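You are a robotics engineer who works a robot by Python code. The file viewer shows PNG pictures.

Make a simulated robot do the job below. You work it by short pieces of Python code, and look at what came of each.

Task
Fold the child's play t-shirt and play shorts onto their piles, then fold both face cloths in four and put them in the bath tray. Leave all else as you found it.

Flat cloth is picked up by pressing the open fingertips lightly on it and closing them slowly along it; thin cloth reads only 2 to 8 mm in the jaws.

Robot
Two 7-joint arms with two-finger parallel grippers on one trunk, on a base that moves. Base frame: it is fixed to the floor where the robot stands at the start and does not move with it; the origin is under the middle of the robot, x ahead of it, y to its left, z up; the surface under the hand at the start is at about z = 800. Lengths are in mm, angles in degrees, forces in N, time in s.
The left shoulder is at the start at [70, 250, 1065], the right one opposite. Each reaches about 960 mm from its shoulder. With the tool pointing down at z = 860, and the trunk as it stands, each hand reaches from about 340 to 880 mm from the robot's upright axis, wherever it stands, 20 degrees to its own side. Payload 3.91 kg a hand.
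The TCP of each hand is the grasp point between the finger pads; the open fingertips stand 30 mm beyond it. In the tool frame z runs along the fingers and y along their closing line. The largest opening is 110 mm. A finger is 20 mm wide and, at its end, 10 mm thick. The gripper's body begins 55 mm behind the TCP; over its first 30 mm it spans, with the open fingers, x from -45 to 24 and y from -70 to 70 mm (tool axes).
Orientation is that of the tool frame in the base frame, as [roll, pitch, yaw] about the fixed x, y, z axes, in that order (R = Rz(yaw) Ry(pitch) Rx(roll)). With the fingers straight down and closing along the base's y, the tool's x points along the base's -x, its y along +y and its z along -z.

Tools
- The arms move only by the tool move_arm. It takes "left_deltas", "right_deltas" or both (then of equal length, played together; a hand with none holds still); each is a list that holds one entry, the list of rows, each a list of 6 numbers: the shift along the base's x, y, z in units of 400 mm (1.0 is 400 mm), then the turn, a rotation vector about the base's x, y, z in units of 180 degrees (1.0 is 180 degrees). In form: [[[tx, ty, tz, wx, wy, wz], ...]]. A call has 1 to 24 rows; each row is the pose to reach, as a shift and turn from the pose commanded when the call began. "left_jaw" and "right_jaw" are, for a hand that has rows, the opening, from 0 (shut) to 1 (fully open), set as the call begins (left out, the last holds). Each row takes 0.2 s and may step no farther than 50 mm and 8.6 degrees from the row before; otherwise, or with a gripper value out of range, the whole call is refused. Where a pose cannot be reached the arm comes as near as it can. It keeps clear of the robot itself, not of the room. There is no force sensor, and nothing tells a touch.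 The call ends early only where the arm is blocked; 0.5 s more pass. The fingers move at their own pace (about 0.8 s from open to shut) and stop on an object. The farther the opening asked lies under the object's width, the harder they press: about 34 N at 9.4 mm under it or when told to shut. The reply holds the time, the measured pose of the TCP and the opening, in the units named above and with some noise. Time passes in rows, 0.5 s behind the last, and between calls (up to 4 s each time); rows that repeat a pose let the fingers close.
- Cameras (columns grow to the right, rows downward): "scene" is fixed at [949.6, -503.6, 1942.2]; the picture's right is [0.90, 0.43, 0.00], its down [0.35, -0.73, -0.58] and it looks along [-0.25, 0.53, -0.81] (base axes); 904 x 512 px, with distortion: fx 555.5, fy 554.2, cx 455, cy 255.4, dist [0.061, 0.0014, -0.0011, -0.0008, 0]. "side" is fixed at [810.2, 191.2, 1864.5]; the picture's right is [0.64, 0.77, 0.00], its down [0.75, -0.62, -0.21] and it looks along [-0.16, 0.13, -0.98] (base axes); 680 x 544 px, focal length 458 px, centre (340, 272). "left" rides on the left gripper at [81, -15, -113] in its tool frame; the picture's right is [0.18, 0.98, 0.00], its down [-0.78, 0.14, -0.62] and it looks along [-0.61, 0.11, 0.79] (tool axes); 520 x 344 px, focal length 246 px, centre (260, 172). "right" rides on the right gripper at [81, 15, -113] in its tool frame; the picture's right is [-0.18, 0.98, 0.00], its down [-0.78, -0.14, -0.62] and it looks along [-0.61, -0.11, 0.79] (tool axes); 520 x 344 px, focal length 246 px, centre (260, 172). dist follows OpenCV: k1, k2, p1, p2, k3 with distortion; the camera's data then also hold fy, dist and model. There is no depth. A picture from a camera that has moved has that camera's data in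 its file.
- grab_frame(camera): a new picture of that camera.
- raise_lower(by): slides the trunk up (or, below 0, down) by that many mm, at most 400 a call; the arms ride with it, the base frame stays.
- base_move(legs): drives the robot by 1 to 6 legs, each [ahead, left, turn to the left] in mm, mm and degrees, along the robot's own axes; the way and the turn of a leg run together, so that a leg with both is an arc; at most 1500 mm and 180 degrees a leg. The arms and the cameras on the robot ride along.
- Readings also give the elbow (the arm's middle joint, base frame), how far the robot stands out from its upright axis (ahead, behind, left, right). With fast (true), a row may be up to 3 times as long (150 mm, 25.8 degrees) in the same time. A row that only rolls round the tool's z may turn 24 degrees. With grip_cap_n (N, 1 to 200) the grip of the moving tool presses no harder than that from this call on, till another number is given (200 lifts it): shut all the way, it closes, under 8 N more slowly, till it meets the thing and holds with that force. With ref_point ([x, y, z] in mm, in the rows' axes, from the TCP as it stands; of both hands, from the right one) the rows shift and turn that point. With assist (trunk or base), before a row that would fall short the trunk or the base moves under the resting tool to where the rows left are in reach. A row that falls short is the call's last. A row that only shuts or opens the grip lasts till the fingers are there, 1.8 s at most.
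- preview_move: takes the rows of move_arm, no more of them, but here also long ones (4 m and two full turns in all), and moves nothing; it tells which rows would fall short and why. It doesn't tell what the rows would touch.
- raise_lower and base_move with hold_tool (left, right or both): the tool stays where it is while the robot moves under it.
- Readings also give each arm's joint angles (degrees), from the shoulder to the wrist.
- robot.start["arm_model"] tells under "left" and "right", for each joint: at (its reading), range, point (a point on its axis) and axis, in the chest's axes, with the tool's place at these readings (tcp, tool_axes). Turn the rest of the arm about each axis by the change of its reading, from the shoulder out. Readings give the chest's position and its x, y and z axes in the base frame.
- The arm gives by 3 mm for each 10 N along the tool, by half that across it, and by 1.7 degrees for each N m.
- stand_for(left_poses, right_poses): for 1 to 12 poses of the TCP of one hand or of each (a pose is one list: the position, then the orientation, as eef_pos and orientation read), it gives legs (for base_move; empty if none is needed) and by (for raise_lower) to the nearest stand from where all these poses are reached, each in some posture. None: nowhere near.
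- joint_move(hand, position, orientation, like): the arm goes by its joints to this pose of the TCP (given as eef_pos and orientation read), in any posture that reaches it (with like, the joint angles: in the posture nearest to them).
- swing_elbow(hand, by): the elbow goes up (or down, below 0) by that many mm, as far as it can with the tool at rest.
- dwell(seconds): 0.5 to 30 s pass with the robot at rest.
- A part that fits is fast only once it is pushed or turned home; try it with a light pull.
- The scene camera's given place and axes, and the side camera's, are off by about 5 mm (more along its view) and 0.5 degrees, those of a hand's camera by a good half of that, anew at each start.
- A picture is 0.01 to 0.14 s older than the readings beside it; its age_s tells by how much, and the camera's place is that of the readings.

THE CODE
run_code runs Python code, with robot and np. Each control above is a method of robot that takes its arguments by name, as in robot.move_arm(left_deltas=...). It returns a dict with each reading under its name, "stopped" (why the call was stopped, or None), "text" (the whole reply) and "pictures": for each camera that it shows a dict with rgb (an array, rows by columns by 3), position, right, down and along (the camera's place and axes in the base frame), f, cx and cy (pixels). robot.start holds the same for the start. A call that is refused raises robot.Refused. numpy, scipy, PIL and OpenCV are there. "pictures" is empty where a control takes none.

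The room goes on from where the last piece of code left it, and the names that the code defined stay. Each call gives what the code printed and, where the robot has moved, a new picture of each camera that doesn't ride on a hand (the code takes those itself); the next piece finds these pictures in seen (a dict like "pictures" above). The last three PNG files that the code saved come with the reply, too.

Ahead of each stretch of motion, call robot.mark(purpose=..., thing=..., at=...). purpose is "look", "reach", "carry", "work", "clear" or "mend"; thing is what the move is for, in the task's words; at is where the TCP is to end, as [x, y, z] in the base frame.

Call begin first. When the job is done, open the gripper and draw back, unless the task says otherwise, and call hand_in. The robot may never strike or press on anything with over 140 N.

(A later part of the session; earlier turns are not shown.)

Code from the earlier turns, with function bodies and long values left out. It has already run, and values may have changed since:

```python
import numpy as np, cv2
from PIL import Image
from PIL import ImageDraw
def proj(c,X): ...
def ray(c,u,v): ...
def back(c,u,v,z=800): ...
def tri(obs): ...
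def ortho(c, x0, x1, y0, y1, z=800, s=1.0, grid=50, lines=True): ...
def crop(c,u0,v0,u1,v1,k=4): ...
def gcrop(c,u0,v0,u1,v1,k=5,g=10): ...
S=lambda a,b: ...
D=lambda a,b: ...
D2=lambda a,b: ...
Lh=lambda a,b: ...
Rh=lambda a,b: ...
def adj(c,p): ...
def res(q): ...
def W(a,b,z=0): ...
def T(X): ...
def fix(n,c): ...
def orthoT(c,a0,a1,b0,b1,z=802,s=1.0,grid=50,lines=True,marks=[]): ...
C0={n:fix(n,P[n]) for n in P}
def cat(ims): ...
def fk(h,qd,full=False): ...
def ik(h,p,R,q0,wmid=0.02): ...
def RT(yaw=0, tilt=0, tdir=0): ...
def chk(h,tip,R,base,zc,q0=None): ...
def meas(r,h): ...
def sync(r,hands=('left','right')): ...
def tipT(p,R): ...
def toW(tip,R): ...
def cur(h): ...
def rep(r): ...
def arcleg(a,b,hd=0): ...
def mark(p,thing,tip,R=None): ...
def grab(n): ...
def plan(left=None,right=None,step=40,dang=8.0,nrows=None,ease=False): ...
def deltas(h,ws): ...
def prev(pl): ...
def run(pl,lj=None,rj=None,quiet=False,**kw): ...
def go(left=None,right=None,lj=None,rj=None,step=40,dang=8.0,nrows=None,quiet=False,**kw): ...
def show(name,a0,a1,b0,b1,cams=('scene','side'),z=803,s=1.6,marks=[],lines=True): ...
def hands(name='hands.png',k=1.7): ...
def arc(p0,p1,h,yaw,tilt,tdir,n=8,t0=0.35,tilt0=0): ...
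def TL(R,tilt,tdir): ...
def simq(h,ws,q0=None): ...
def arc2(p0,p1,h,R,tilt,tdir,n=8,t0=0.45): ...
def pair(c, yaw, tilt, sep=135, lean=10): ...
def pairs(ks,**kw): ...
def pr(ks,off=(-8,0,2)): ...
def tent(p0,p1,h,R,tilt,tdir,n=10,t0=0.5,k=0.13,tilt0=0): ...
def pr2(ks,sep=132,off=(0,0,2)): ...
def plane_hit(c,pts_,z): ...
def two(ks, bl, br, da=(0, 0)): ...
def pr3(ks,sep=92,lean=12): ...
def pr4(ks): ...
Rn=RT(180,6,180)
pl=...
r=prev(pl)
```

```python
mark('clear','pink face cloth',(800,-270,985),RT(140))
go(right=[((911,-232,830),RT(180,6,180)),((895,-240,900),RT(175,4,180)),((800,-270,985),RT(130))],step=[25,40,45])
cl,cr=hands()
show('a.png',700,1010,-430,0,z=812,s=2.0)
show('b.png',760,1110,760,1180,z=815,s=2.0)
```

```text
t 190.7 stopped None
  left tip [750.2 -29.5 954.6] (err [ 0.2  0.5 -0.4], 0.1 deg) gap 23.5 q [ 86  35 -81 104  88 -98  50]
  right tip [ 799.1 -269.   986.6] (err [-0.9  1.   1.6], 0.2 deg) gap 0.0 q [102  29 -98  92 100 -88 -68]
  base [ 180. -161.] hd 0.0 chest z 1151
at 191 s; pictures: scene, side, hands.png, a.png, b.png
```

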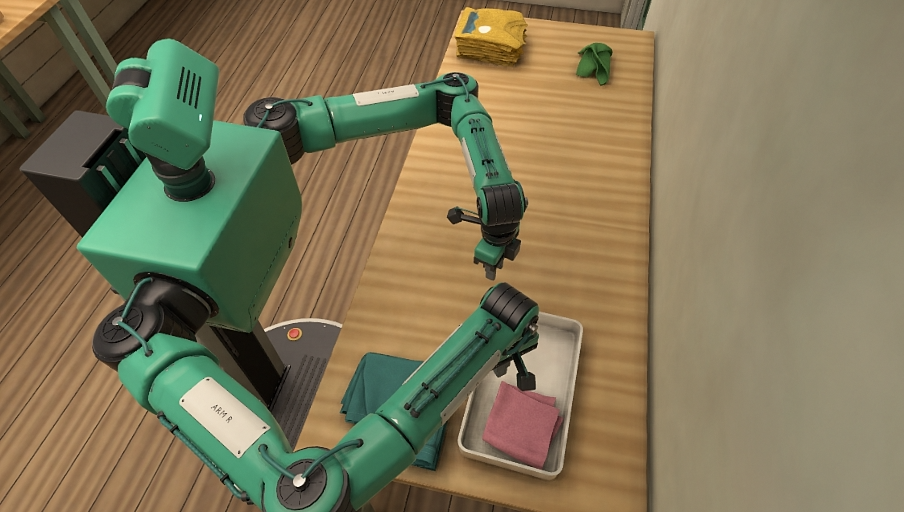

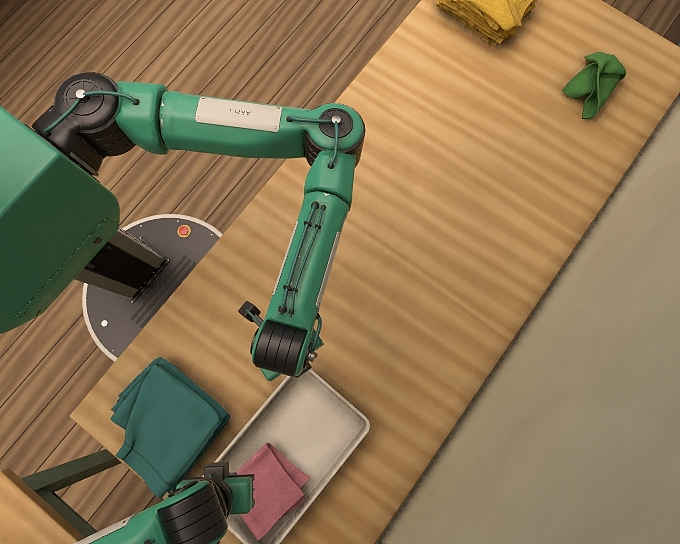

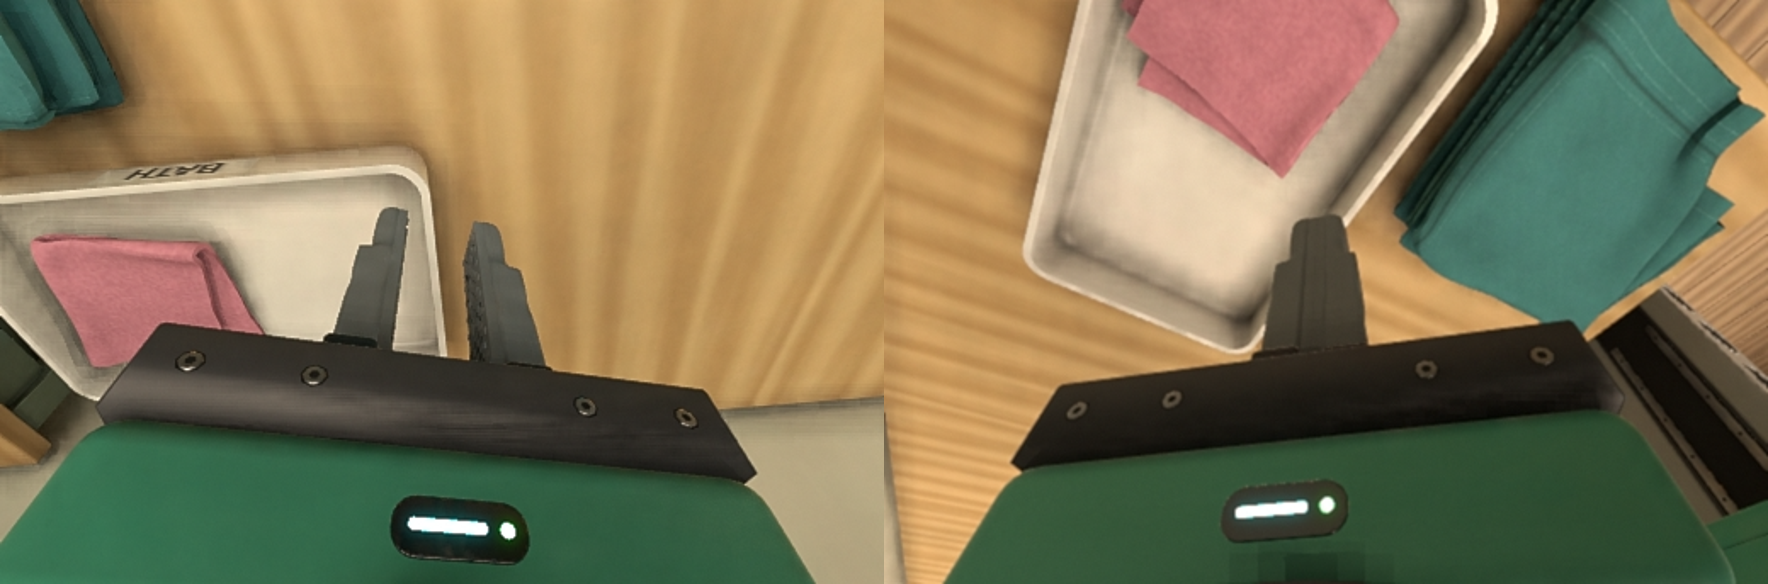

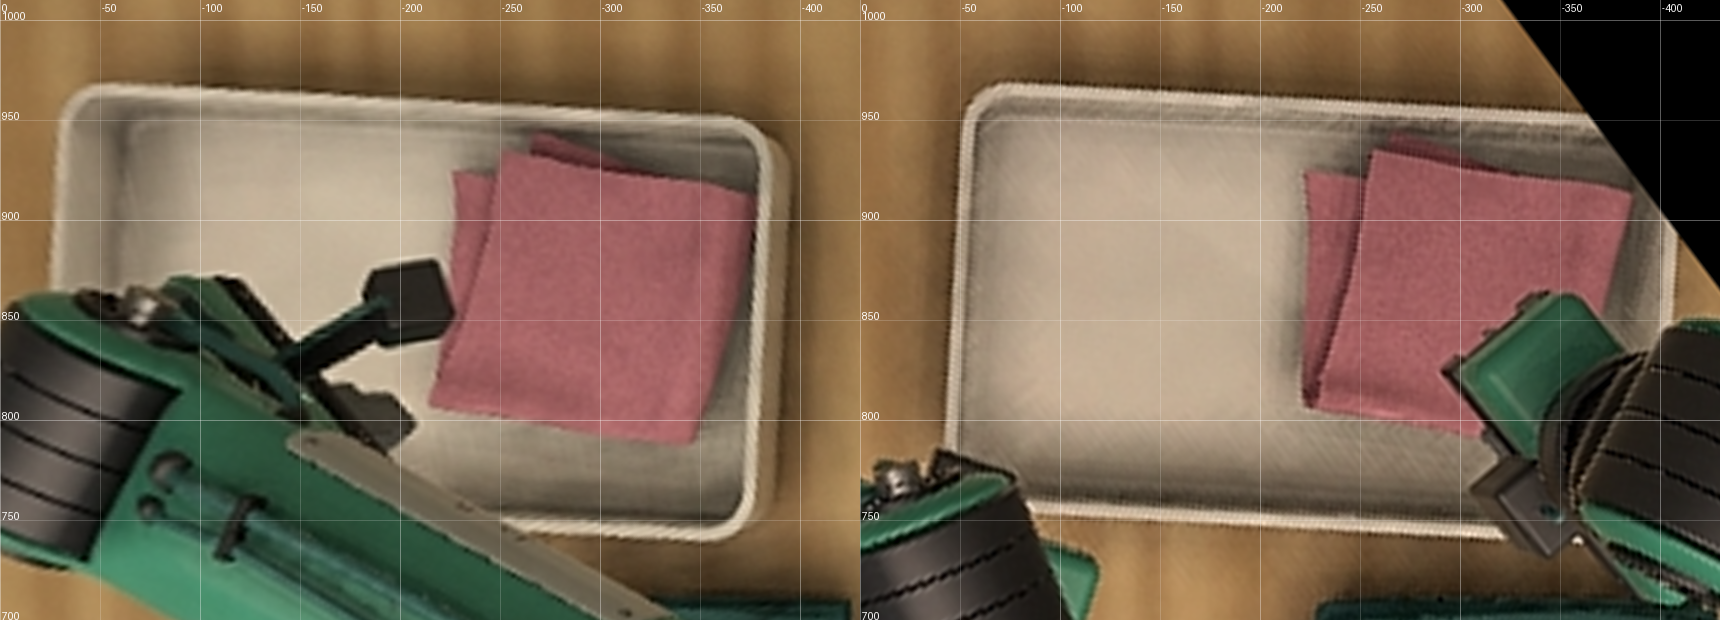

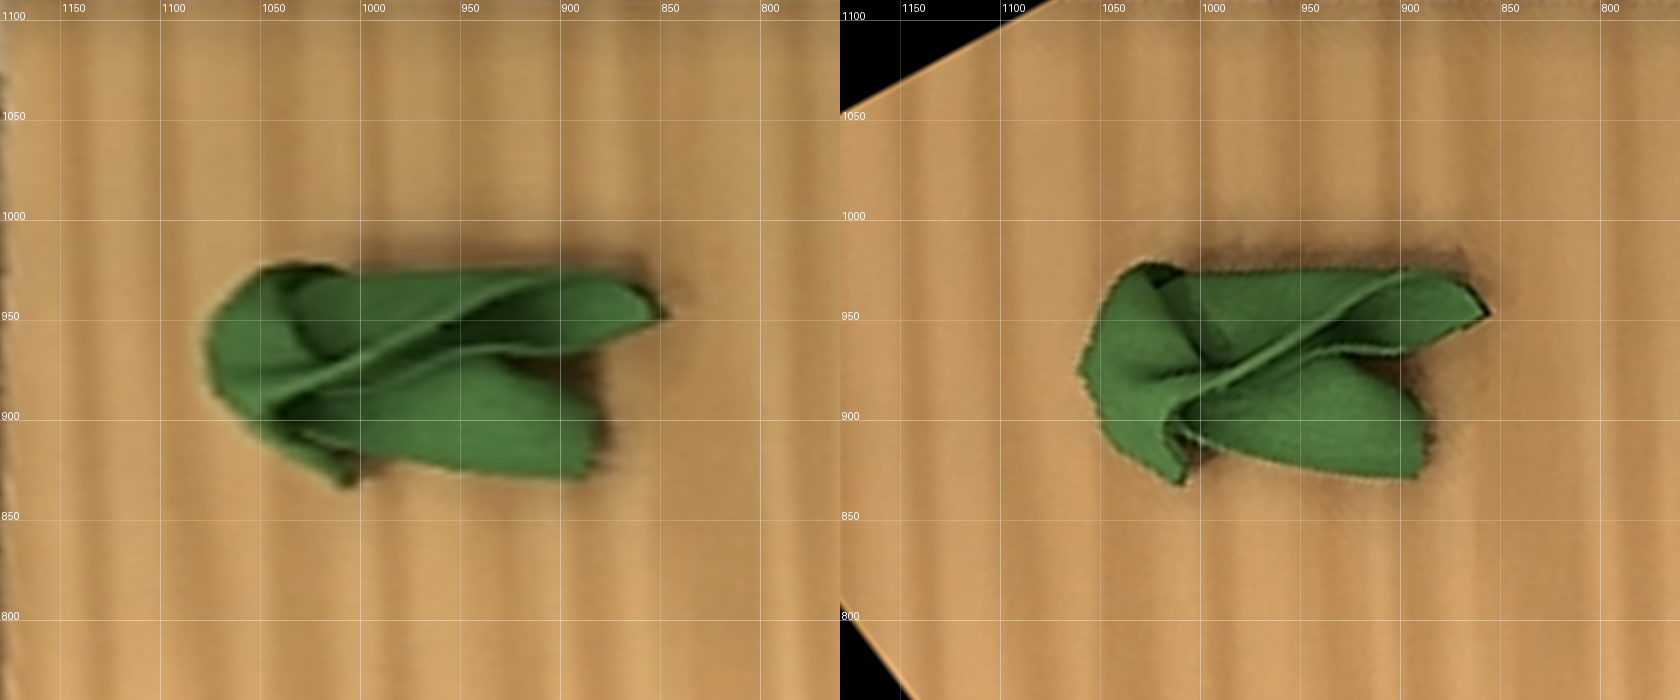

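```python
mark('reach','green face cloth',(800,790,985),RT(130))
leg=arcleg(188,880); print(leg)
r=robot.base_move(legs=[leg]); sync(r); rep(r)
cl,cr=hands()
```

```text
[8.153864748322604, 1041.1665834937114, 0.0]
t 195.9 stopped None
  left tip [ 754.2 1021.2  955.2] (err [0. 0. 0.], 0.0 deg) gap 23.5 q [ 86  35 -81 104  88 -98  50]
  right tip [804.6 782.6 986.9] (err [0. 0. 0.], 0.0 deg) gap 0.0 q [102  29 -98  92 100 -88 -68]
  base [184. 889.] hd 0.6 chest z 1152
at 196 s; pictures: scene, side, hands.png
```

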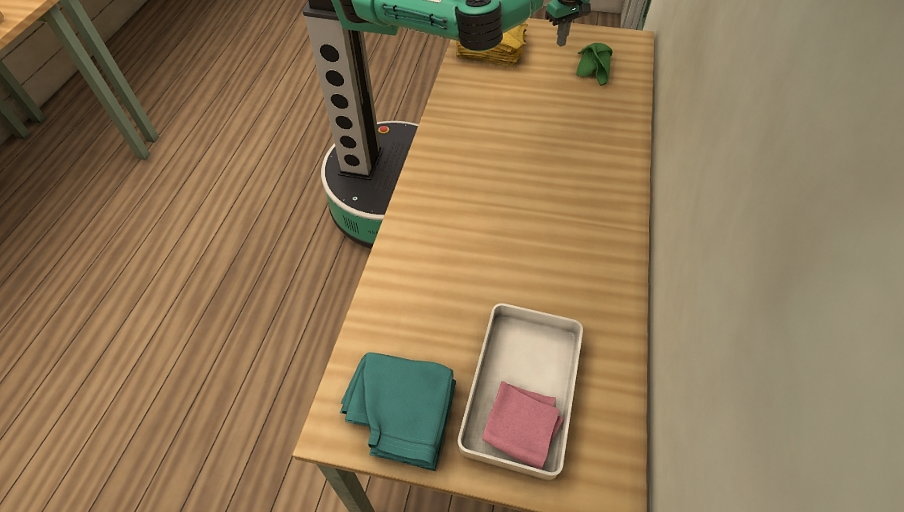

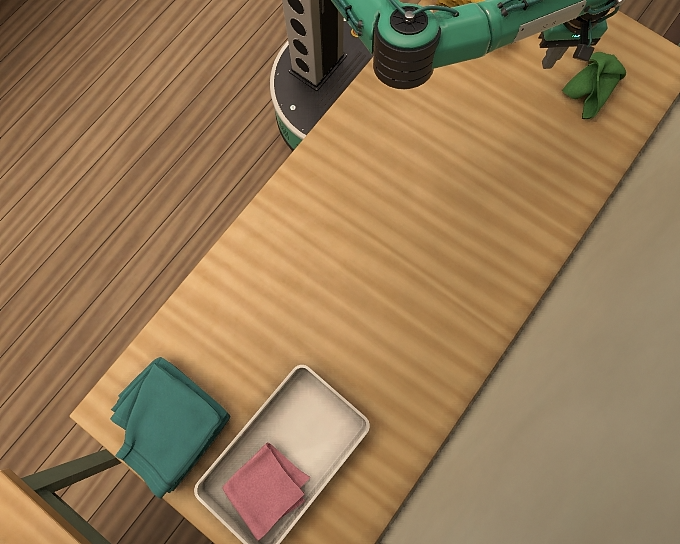

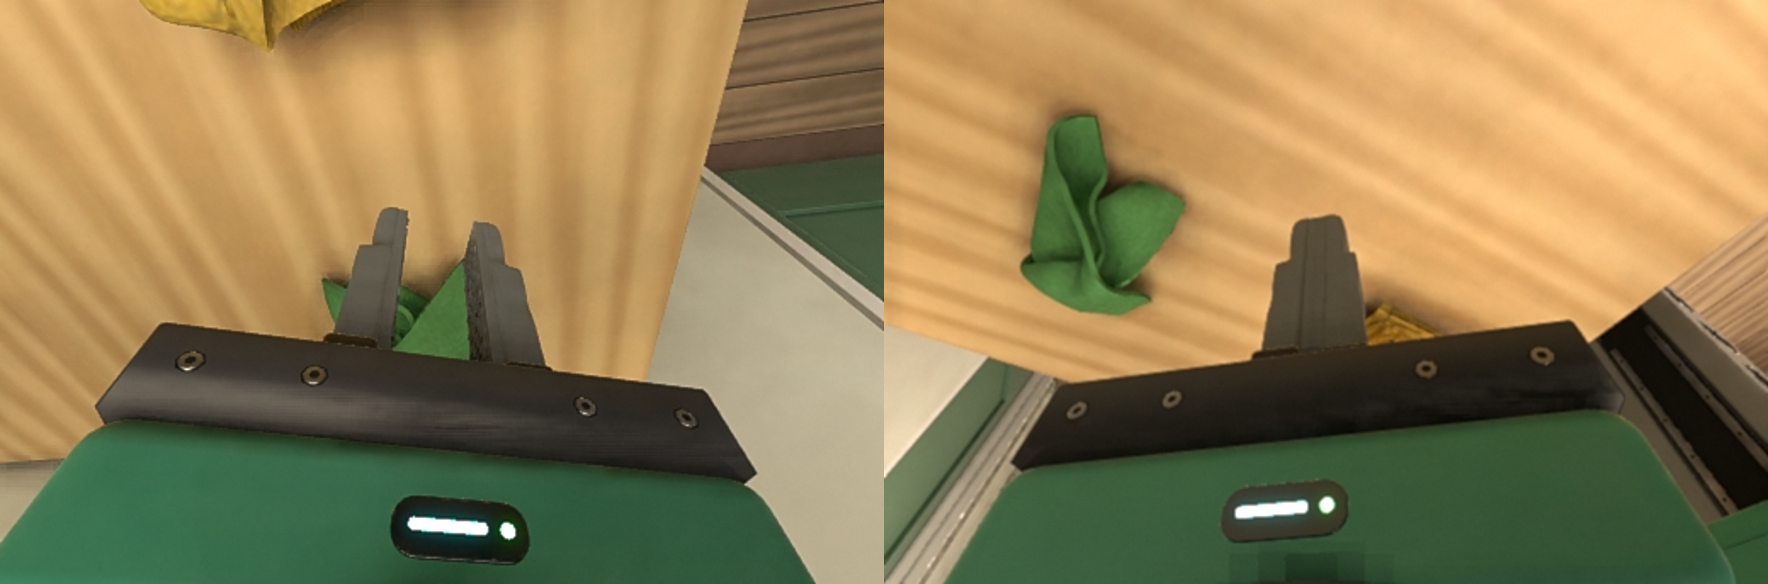

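```python
cs=grab('side');cc=grab('scene')
cat([gcrop(cr,70,55,190,195,7),gcrop(cs,550,40,640,130,10)]).save('a.png')
cat([gcrop(cl,170,130,310,220,7),gcrop(cc,565,30,625,95,12)]).save('b.png')
```

```text
at 196 s; pictures: a.png, b.png
```

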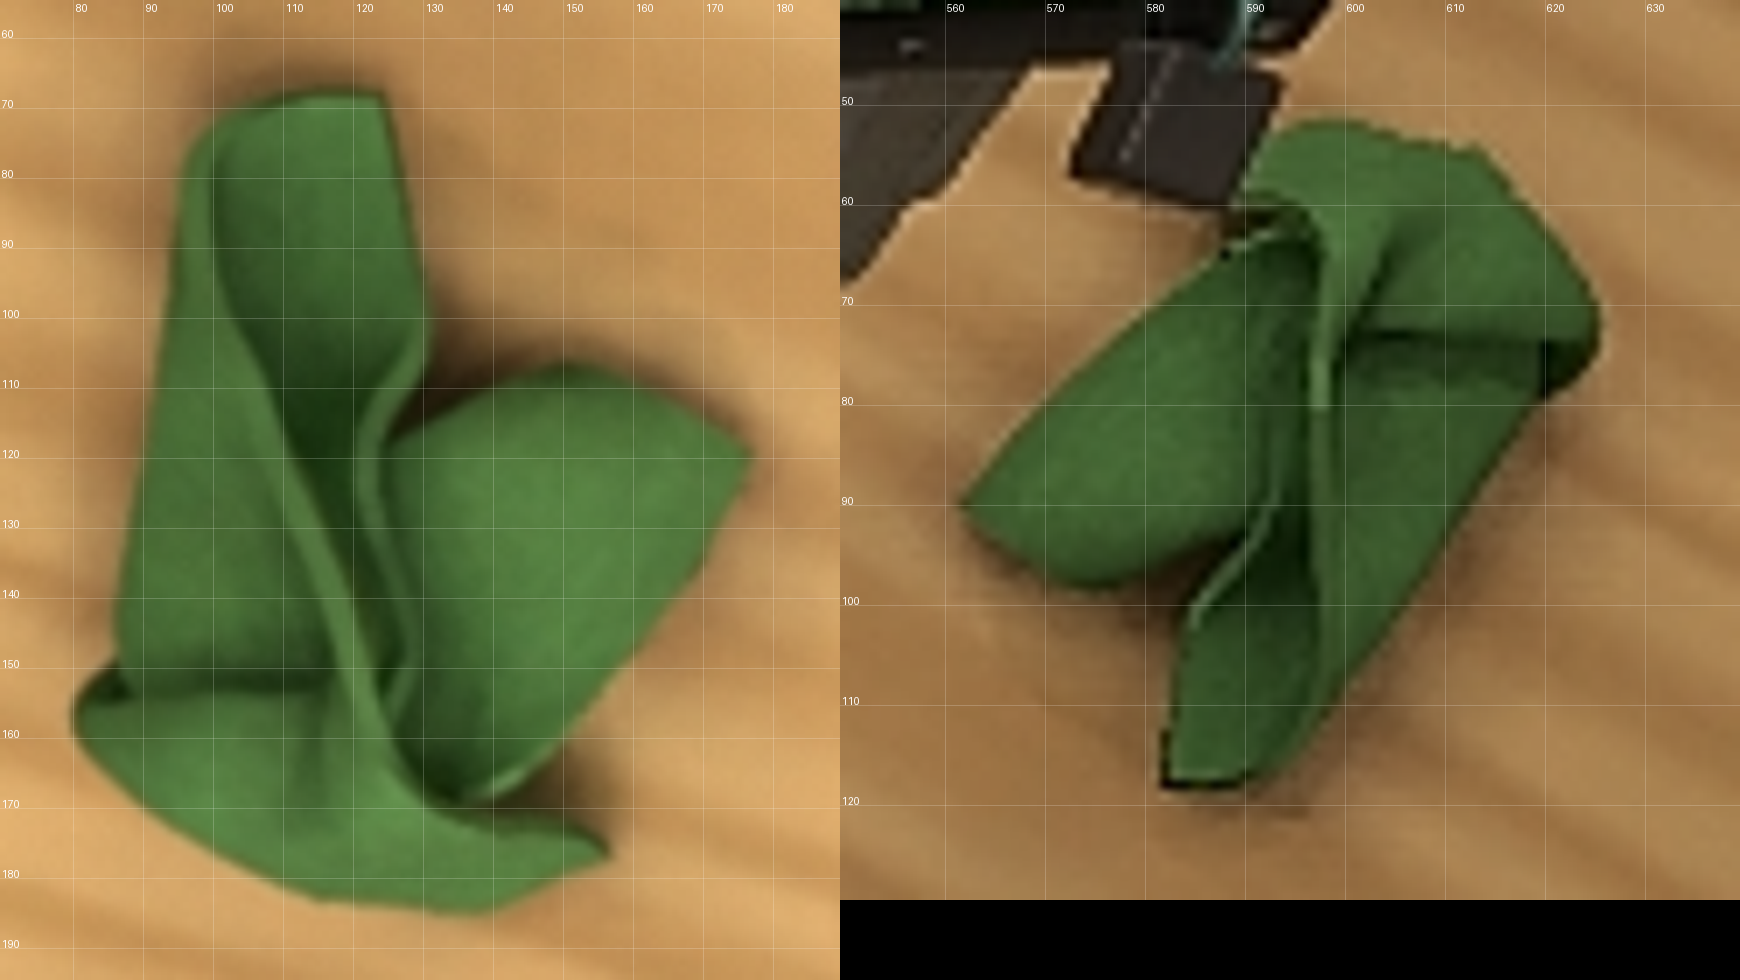

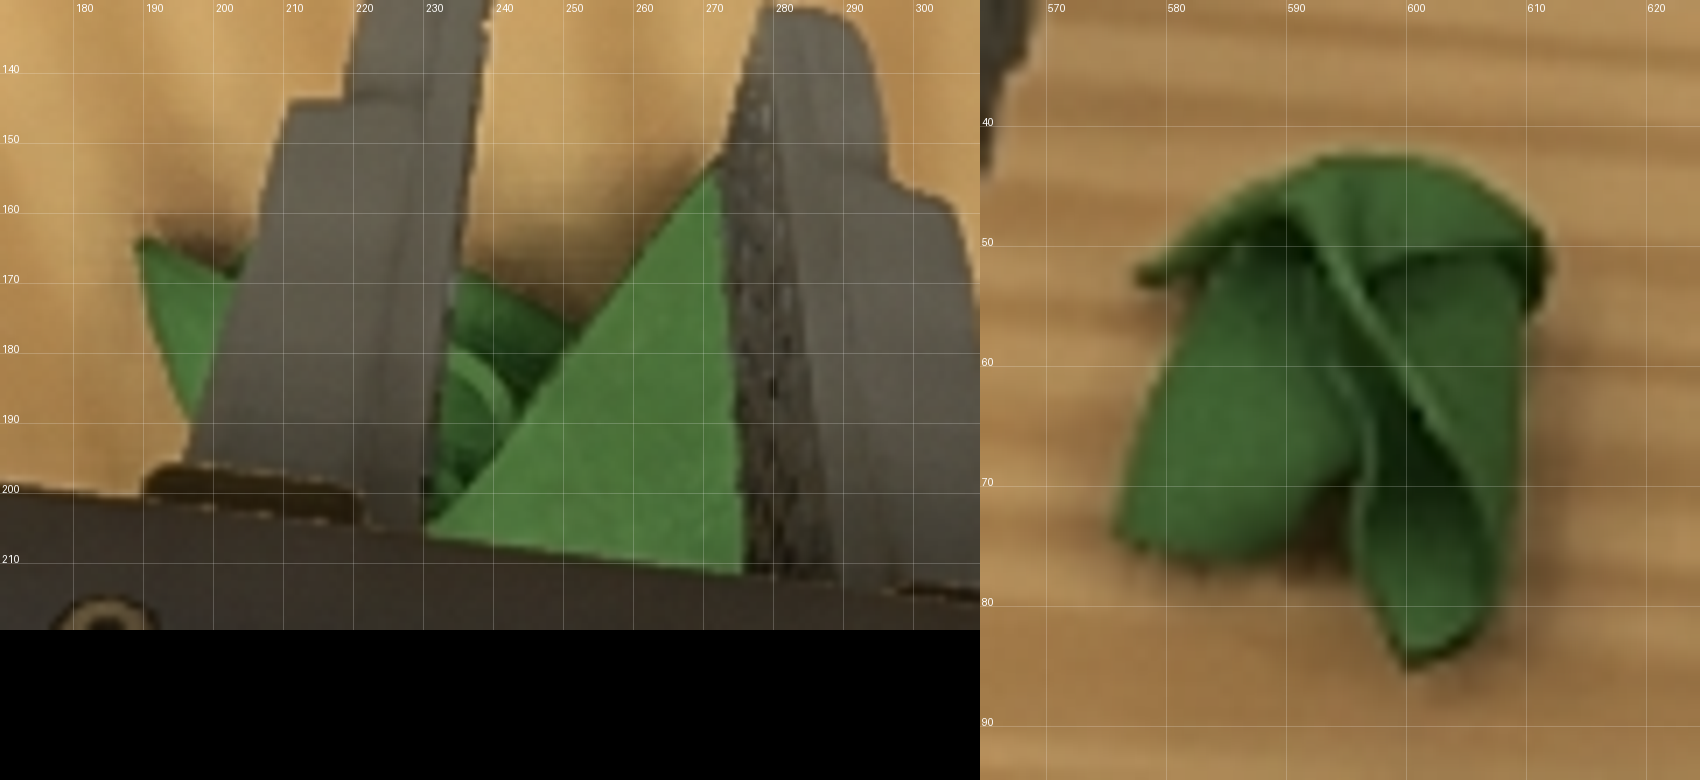

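```python
print('A',tri([(cr,124,68),(cs,582,118),(cc,600.2,85)]))
print('C',tri([(cr,177,119),(cs,561.5,90),(cc,575.6,74.3),(cl,189,164)]))
print('B',tri([(cr,157,177),(cc,577.4,52.5),(cl,272,151.5)]))
print('B2',tri([(cr,157,177),(cc,577.4,52.5)]))
print('arch',tri([(cr,131,171),(cs,596,60.5),(cc,590,47)]))
print('bump',tri([(cr,131,102),(cs,585,101),(cc,595.8,74)]))
print('far',tri([(cr,80,156),(cs,625.5,73),(cc,611.5,50)]))
pl=plan(left=[((860,1050,935),RT(-60))],right=[((935,850,925),RT(90))])
print(prev(pl)['text'][:300]); print(simq('right',pl['right'])[-1] if True else '')
print(simq('left',pl['left'])[-1])
```

```text
A (array([ 725.69556442, 1074.84718552,  791.7051147 ]), [array([-0.1, -0.9]), array([ 0.3, -0.9]), array([0. , 0.4])])
C (array([ 638.47546729, 1079.36514189,  805.88006115]), [array([ 0.1, -2.2]), array([ 0.5, -0.7]), array([ 0.2, -0.4]), array([-0. , -1.2])])
B (array([ 604.98021365, 1198.14880617,  804.49960029]), [array([-0.3, -1. ]), array([ 0.1, -0.6]), array([-0.2, -1. ])])
B2 (array([ 602.21966361, 1209.3417198 ,  794.53212208]), [array([-0.2, -0.1]), array([-0.2,  0. ])])
arch (array([ 645.52070021, 1164.0823777 ,  854.72532767]), [array([ 0.1, -1.7]), array([ 1.6, -0.3]), array([-1.1, -0. ])])
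bump (array([ 697.73613938, 1103.57055844,  805.65792595]), [array([-1.2, -1.1]), array([ 0.2, -1. ]), array([-0.3,  0.5])])
far (array([ 711.07668875, 1219.93517446,  827.1720524 ]), [array([-0.5, -0.4]), array([ 0. , -0.4]), array([-0.1,  0.2])])
6 rows: every row is in reach
every row is in reach
[ 935.  850. 1145.]
[ 860. 1050. 1155.]
at 196 s; pictures: scene, side
```

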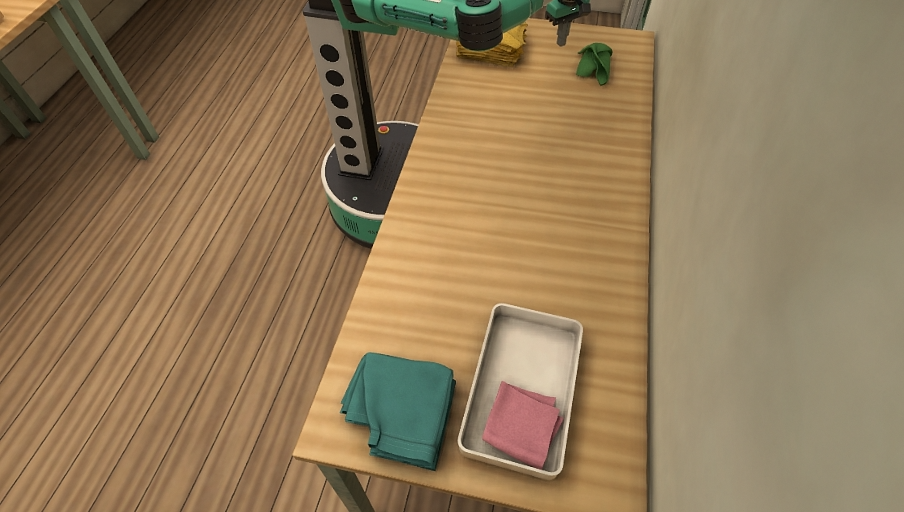

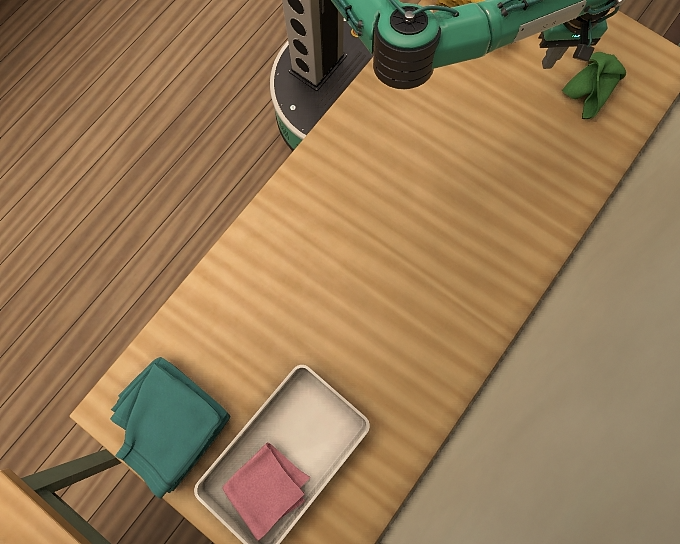

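```python
mark('reach','green face cloth',(950,875,900),RT(90))
go(left=[((872,1052,915),RT(-70))],right=[((950,865,905),RT(90))],lj=50,rj=40)
cl,cr=hands()
```

```text
t 198.0 stopped None
  left tip [ 873.4 1051.4  916.7] (err [ 1.4 -0.6  1.7], 0.2 deg) gap 49.7 q [ 84  30 -82  80  84 -94 -21]
  right tip [947.9 862.4 906.8] (err [-2.1 -2.6  1.8], 0.2 deg) gap 40.2 q [  92    4 -100   47   98  -84  -48]
  base [184. 889.] hd 0.6 chest z 1151
at 198 s; pictures: scene, side, hands.png
```

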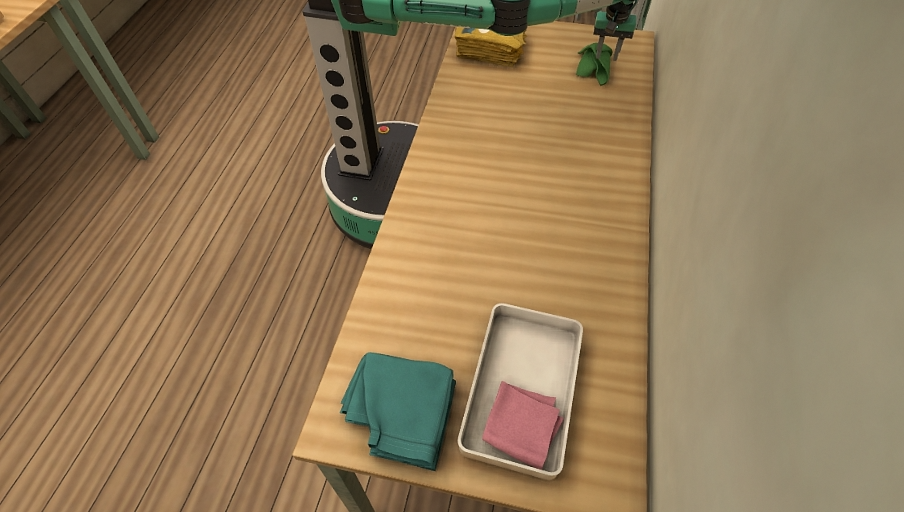

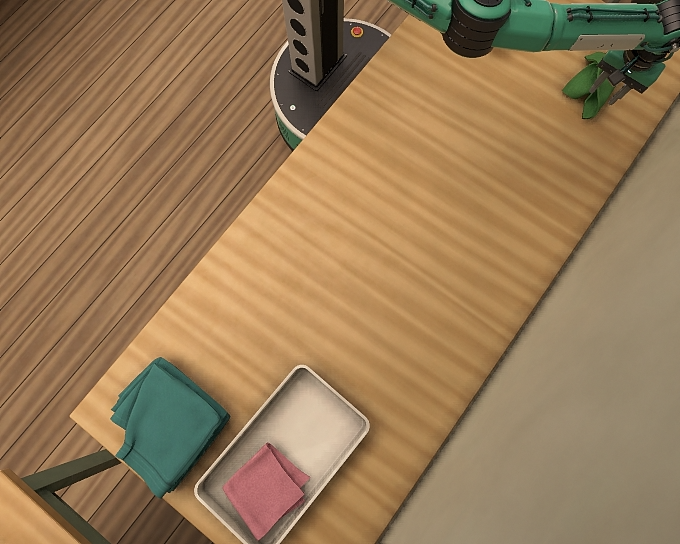

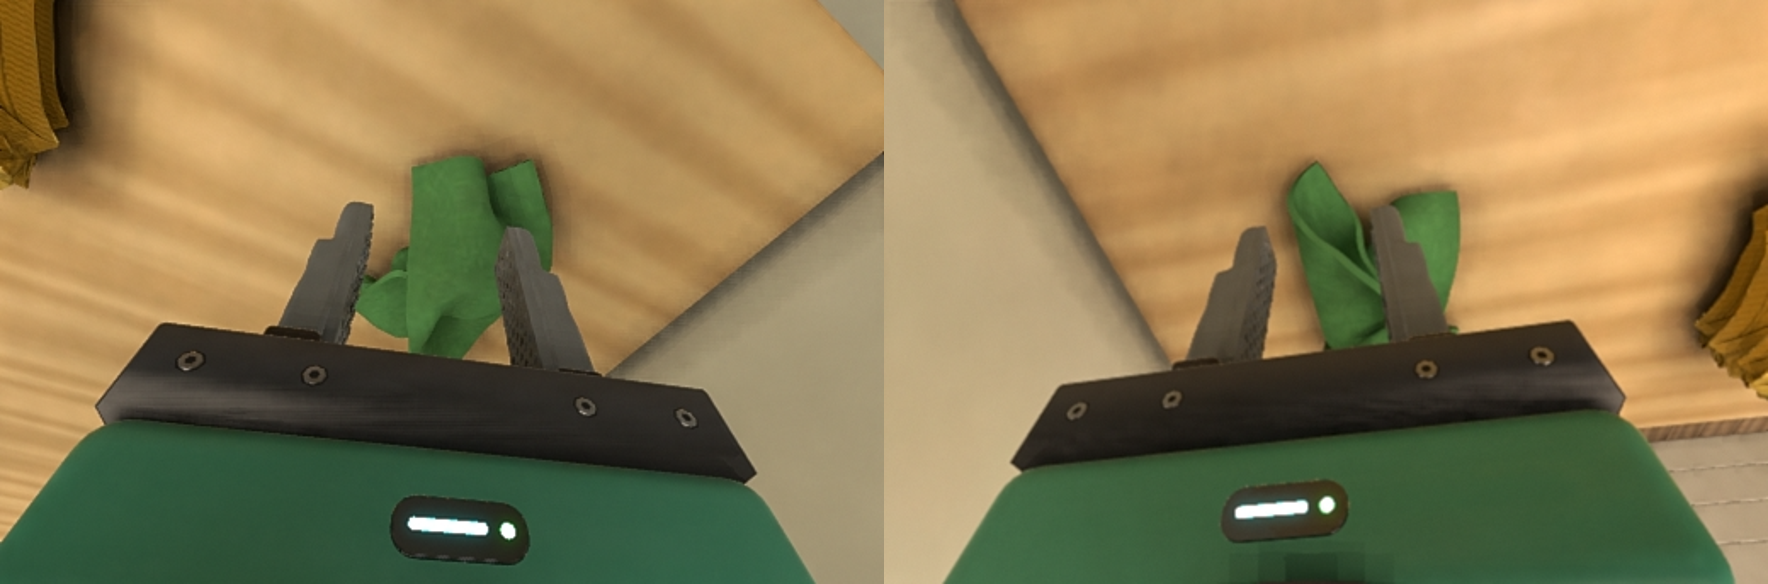

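```python
cr1=cr; cl1=cl
cat([gcrop(cl,200,80,340,220,7),gcrop(cr,220,80,350,220,7)]).save('a.png')
def tr(l):
    X,e=tri(l); return np.round(T(X),1),[np.round(np.linalg.norm(x),1) for x in e]
print('A',tr([(cr,254,95),(cs,582,118),(cc,600.2,85)]))
print('B',tr([(cl,242,98),(cc,577.4,52.5)]))
print('B z803',T(back(cl,242,98,803)),'D',T(back(cl,312,94,803)),'A',T(back(cr,254,95,803)),'C',T(back(cr,337,113,804)))
```

```text
A (array([956.2, 875.8, 793.2]), [np.float64(2.2), np.float64(0.8), np.float64(0.6)])
B (array([ 865.3, 1026.3,  801.3]), [np.float64(0.8), np.float64(0.3)])
B z803 [ 864.28320558 1026.95843742  803.        ] D [ 926.32923783 1068.22908589  803.        ] A [957.52313044 872.93941332 803.        ] C [874.66549869 907.02798956 804.        ]
at 198 s; pictures: a.png
```

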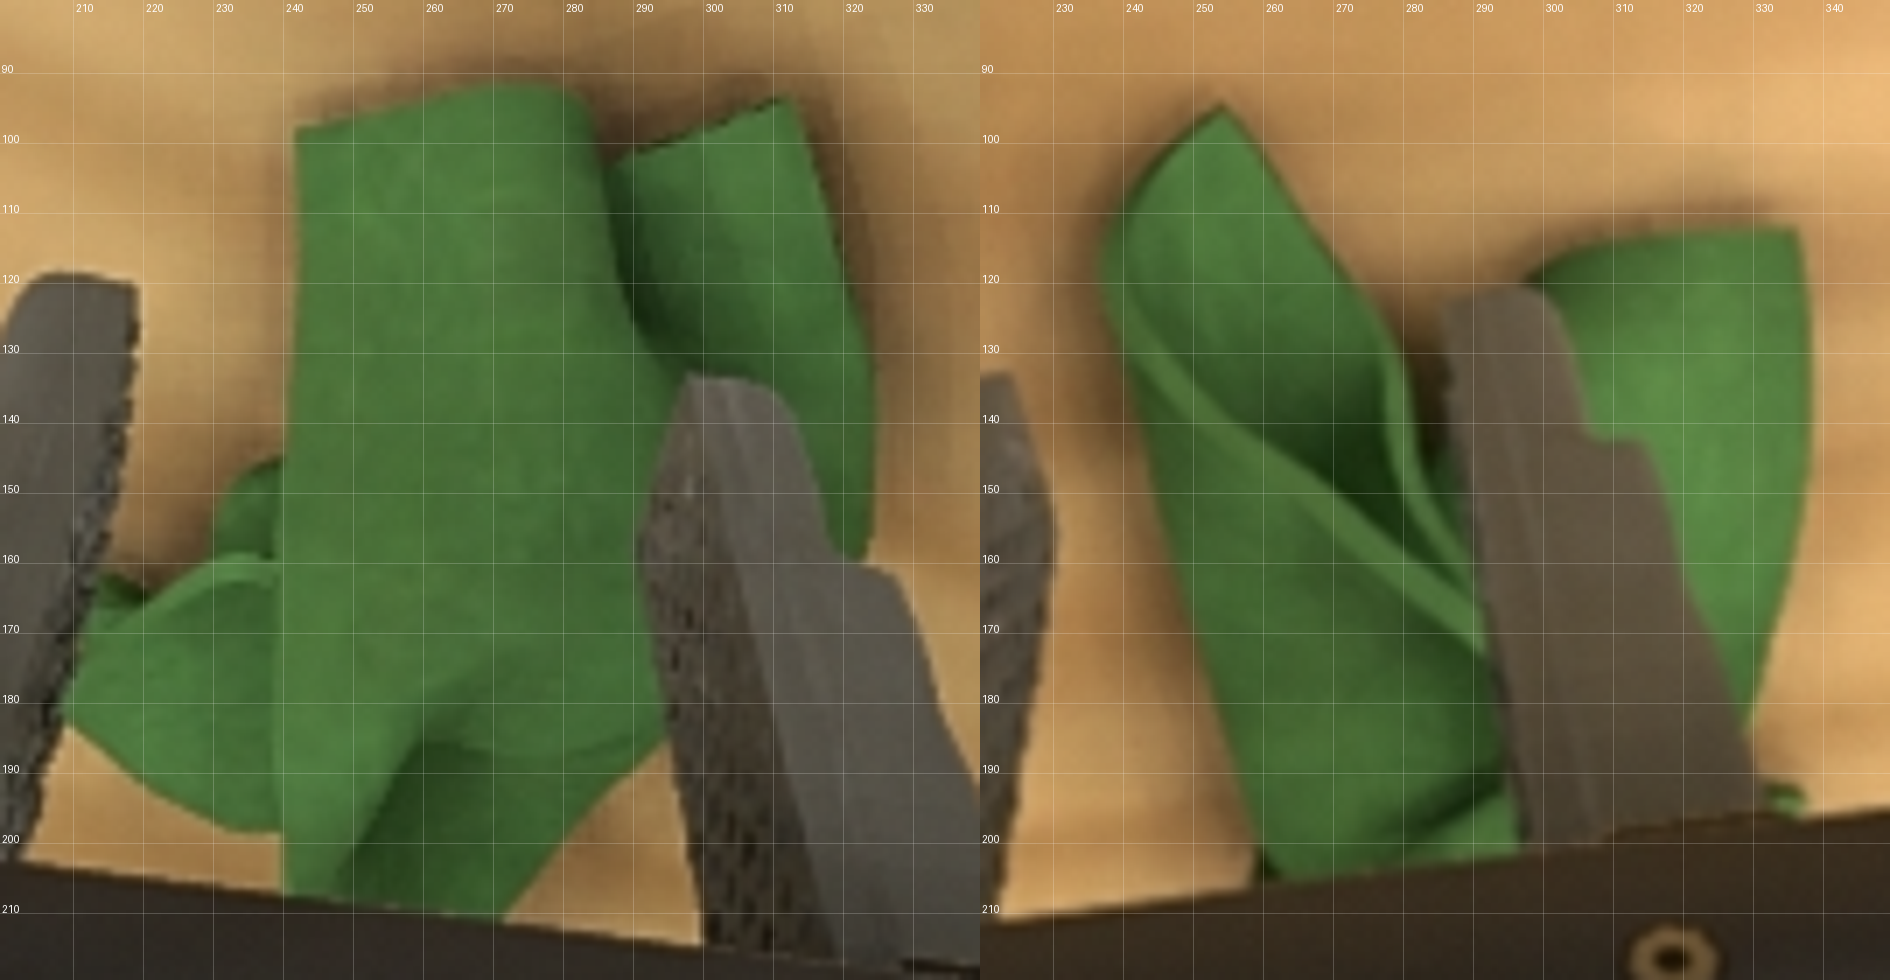

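```python
def epi(cA,pts,cB,box,k,zs=range(800,865,10)):
    u0,v0,u1,v1=box
    im=Image.fromarray(cB['rgb'][v0:v1,u0:u1]).resize(((u1-u0)*k,(v1-v0)*k),Image.BICUBIC); d=ImageDraw.Draw(im)
    for i,(u,v) in enumerate(pts):
        P=np.array([back(cA,u,v,z) for z in zs]); uv=(proj(cB,P)-[u0,v0]+0.5)*k
        d.line([tuple(x) for x in uv],fill=(255,255,255))
        for z,x in zip(zs,uv):
            d.ellipse([x[0]-2,x[1]-2,x[0]+2,x[1]+2],fill=(255,0,0) if z%20==0 else (255,255,0))
        d.text(tuple(uv[0]+[3,3]),str(i),fill=(255,255,255))
    return im
ptsB=[(242,98),(242,115),(241,135),(239.5,160),(239,185)]
ptsA=[(254,95),(243,104),(237,117),(241,129),(252,140),(270,155)]
cat([epi(cl,ptsB,C0['side'],(570,40,635,95),14),epi(cl,ptsB,C0['scene'],(568,32,618,72),18)]).save('a.png')
cat([epi(cr,ptsA,C0['side'],(565,70,630,130),14),epi(cr,ptsA,C0['scene'],(580,50,625,92),18)]).save('b.png')
```

```text
at 198 s; pictures: a.png, b.png
```

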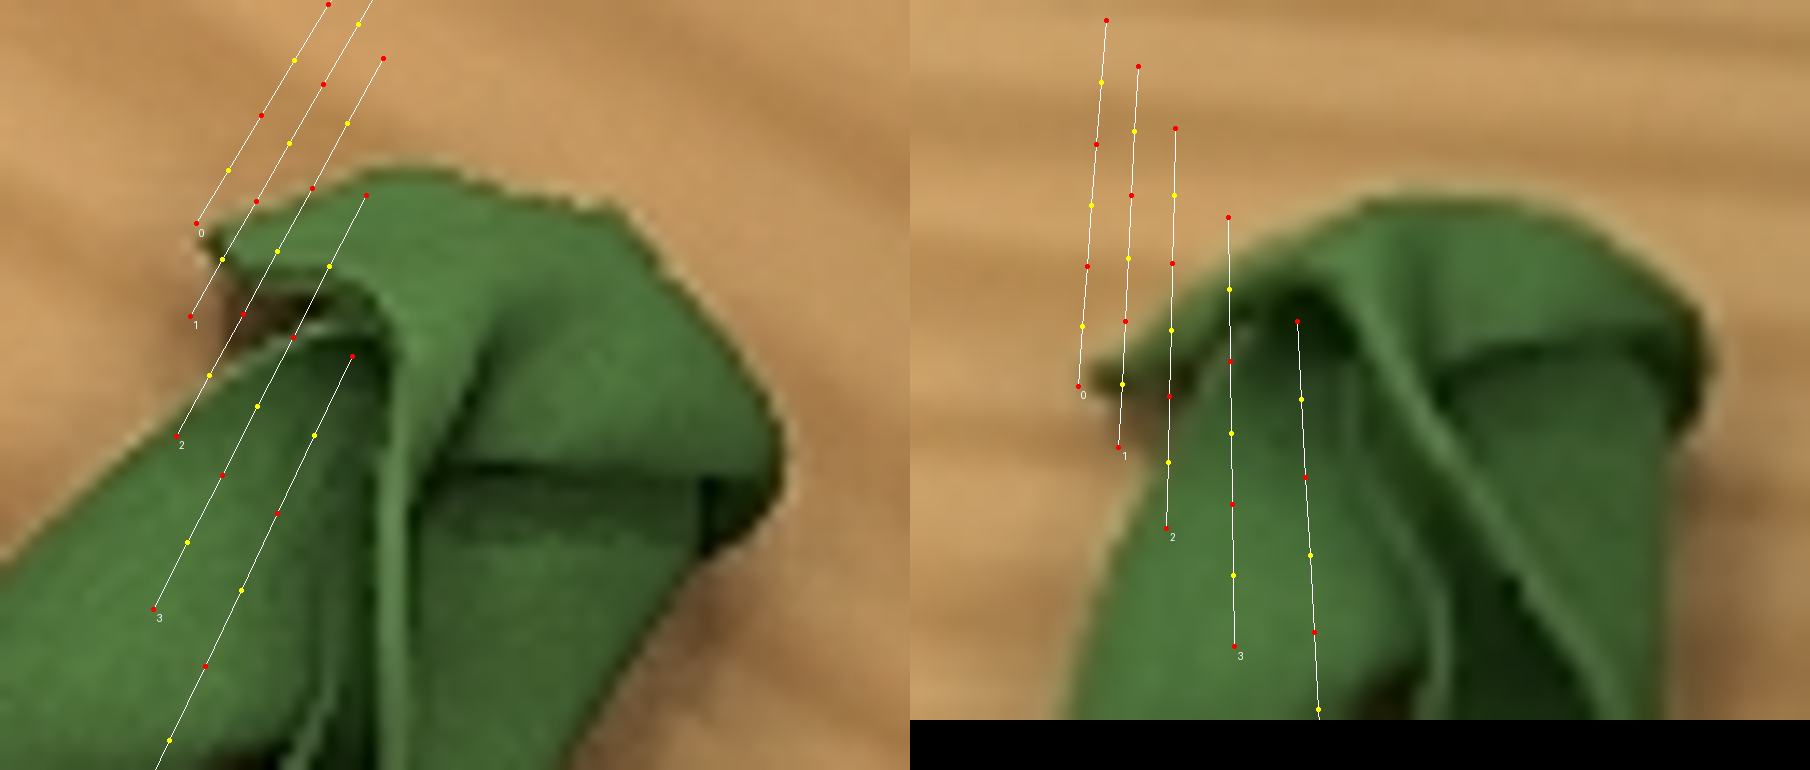

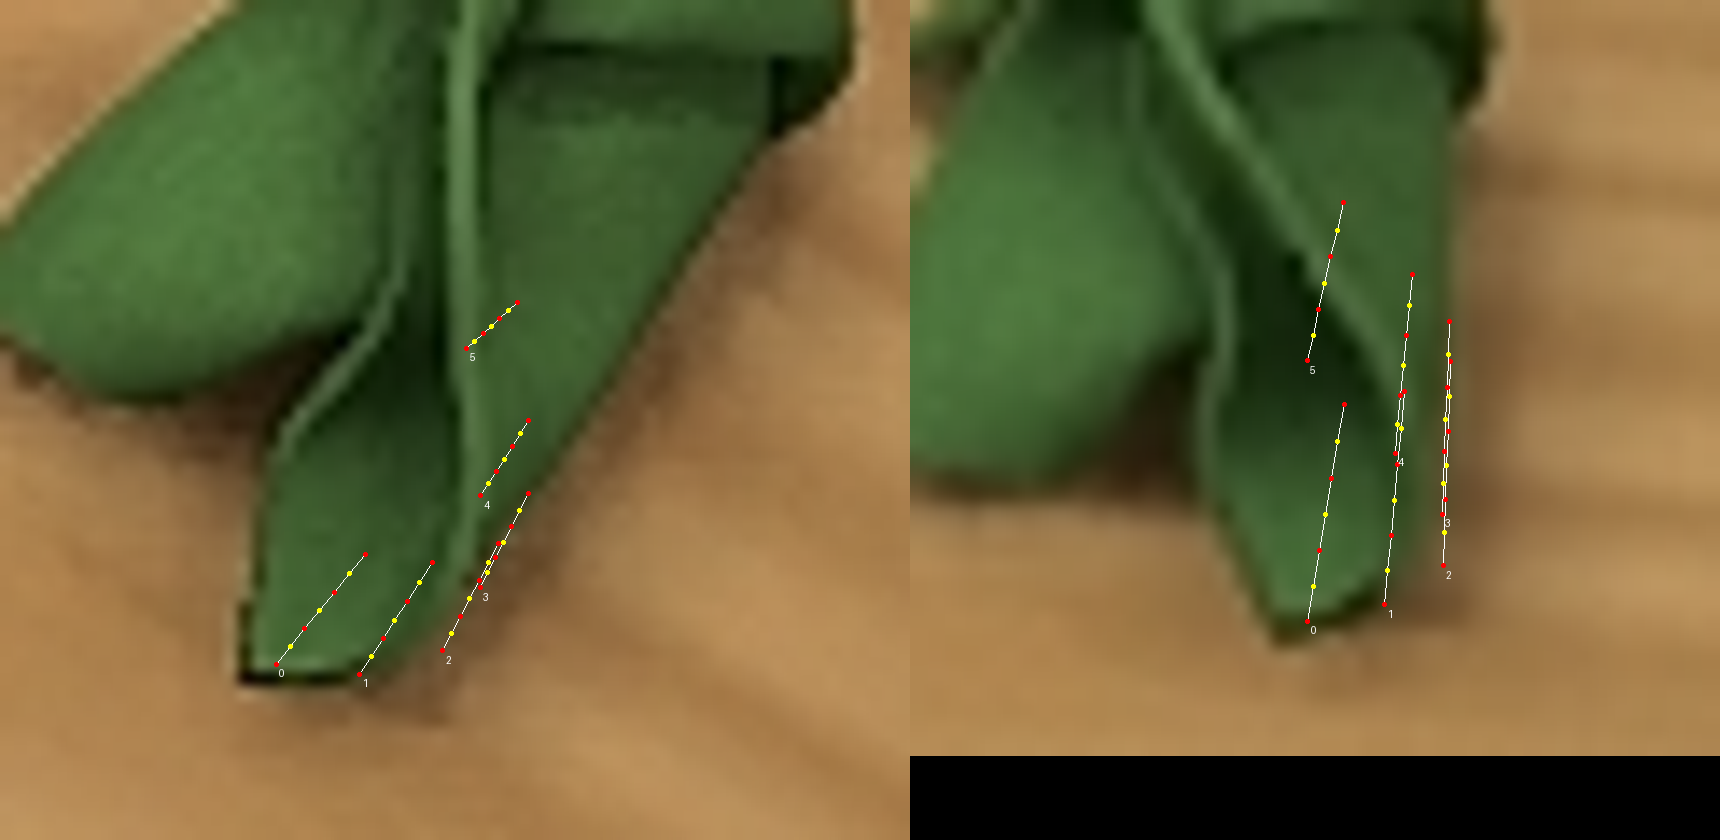

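```python
for (u,v),z in zip(ptsB,[802,812,828,846,860]): print('B edge',np.round(T(back(cl,u,v,z))))
for u,v in [(255,95),(270,91.5),(282,94)]: print('B bottom',np.round(T(back(cl,u,v,803))))
# old right camera
def toolW(tip,R):
    p,Rw=toW(np.array(tip,float),R); return p,Rw
p1,R1=toolW((947.9,862.4,906.8),RT(90)); p0,R0_=toolW((804.6,782.6,986.9),RT(130.6))
M=R0_@R1.T
co=dict(cr); co['position']=p0+M@(cr['position']-p1)
for k in('right','down','along'): co[k]=M@cr[k]
print(tr([(co,124,68),(cr,254,95)]), tr([(co,177,119),(cr,337,113)]))
old=np.array([(124,68),(115,67.3),(105,69.5),(99,73),(97,80),(97.5,90),(100.5,100),(107,113),(114,130),(120,150),(125,163),(131,171)],float)
t=np.linspace(0,len(old)-1,400); oc=np.c_[np.interp(t,range(len(old)),old[:,0]),np.interp(t,range(len(old)),old[:,1])]
for u,v in [(248,99),(243,104),(239,111),(238,118),(241,128),(246,134),(252,140),(262,148),(270,155),(285,167)]:
    zs=np.arange(795,870,1.); P=np.array([back(cr,u,v,z) for z in zs]); uv=proj(co,P)
    D=np.linalg.norm(uv[:,None]-oc[None],axis=2).min(1); i=D.argmin()
    print((u,v),np.round(T(P[i])),round(D[i],1),'range',zs[D<1.2][[0,-1]] if (D<1.2).any() else '')
for u,v in [(265,109),(277,127),(279,140),(284,155)]: print('other edge',np.round(T(back(cr,u,v,804))),np.round(T(back(cr,u,v,820))))
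```

```text
B edge [ 864. 1027.  802.]
B edge [ 872. 1014.  812.]
B edge [ 879. 1000.  828.]
B edge [888. 982. 846.]
B edge [899. 962. 860.]
B bottom [ 875. 1037.  803.]
B bottom [ 886. 1048.  803.]
B bottom [ 899. 1052.  803.]
(array([957.7, 884. , 782.4]), [np.float64(3.1), np.float64(3.4)]) (array([870.5, 916.1, 790.5]), [np.float64(1.4), np.float64(1.8)])
(248, 99) [965. 879. 795.] 6.5 range 
(243, 104) [972. 883. 795.] 7.2 range 
(239, 111) [978. 891. 795.] 6.4 range 
(238, 118) [981. 898. 795.] 4.4 range 
(241, 128) [980. 911. 795.] 0.6 range [795. 798.]
(246, 134) [974. 914. 806.] 0.1 range [800. 811.]
(252, 140) [968. 916. 818.] 0.1 range [812. 823.]
(262, 148) [958. 921. 828.] 0.1 range [822. 834.]
(270, 155) [951. 932. 827.] 0.1 range [821. 833.]
(285, 167) [937. 945. 835.] 0.2 range [830. 841.]
other edge [949. 889. 804.] [948. 882. 820.]
other edge [939. 912. 804.] [939. 904. 820.]
other edge [939. 929. 804.] [939. 919. 820.]
other edge [936. 951. 804.] [936. 940. 820.]
at 198 s; pictures: none, as the robot has not moved
```

```python
RB=RT(-61); RA=RT(66)
PB=np.array([877.,1022.]); PA=np.array([969.,889.])
pl=plan(left=[((PB[0]-1,PB[1]+2,870),RB),((PB[0],PB[1],838),RB)],right=[((PA[0]-1,PA[1]-2,865),RA),((PA[0],PA[1],838),RA)],step=[35,20])
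pf=plan(left=[((PB[0]-1,PB[1]+2,870),RB),((PB[0],PB[1],799),RB)],right=[((PA[0]-1,PA[1]-2,865),RA),((PA[0],PA[1],799),RA)],step=[35,20])
t=prev(pf)['text']; print(t[:300])
if 'every row is in reach' in t:
    mark('reach','green face cloth',(PB[0],PB[1],799),RB)
    run(pl,lj=32,rj=28)
    cl,cr=hands()
    cat([gcrop(cl,180,70,340,210,5),gcrop(cr,180,70,340,210,5)]).save('a.png')
```

```text
7 rows: every row is in reach
every row is in reach
t 200.2 stopped None
  left tip [ 877.  1021.2  838.7] (err [ 0.  -0.8  0.7], 0.2 deg) gap 31.7 q [ 79  25 -85  76  80 -87 -12]
  right tip [971.5 886.9 838.7] (err [ 2.5 -2.1  0.7], 0.1 deg) gap 27.9 q [  85   -6 -100   28   96  -81  -32]
  base [184. 889.] hd 0.6 chest z 1151
at 200 s; pictures: scene, side, hands.png, a.png
```

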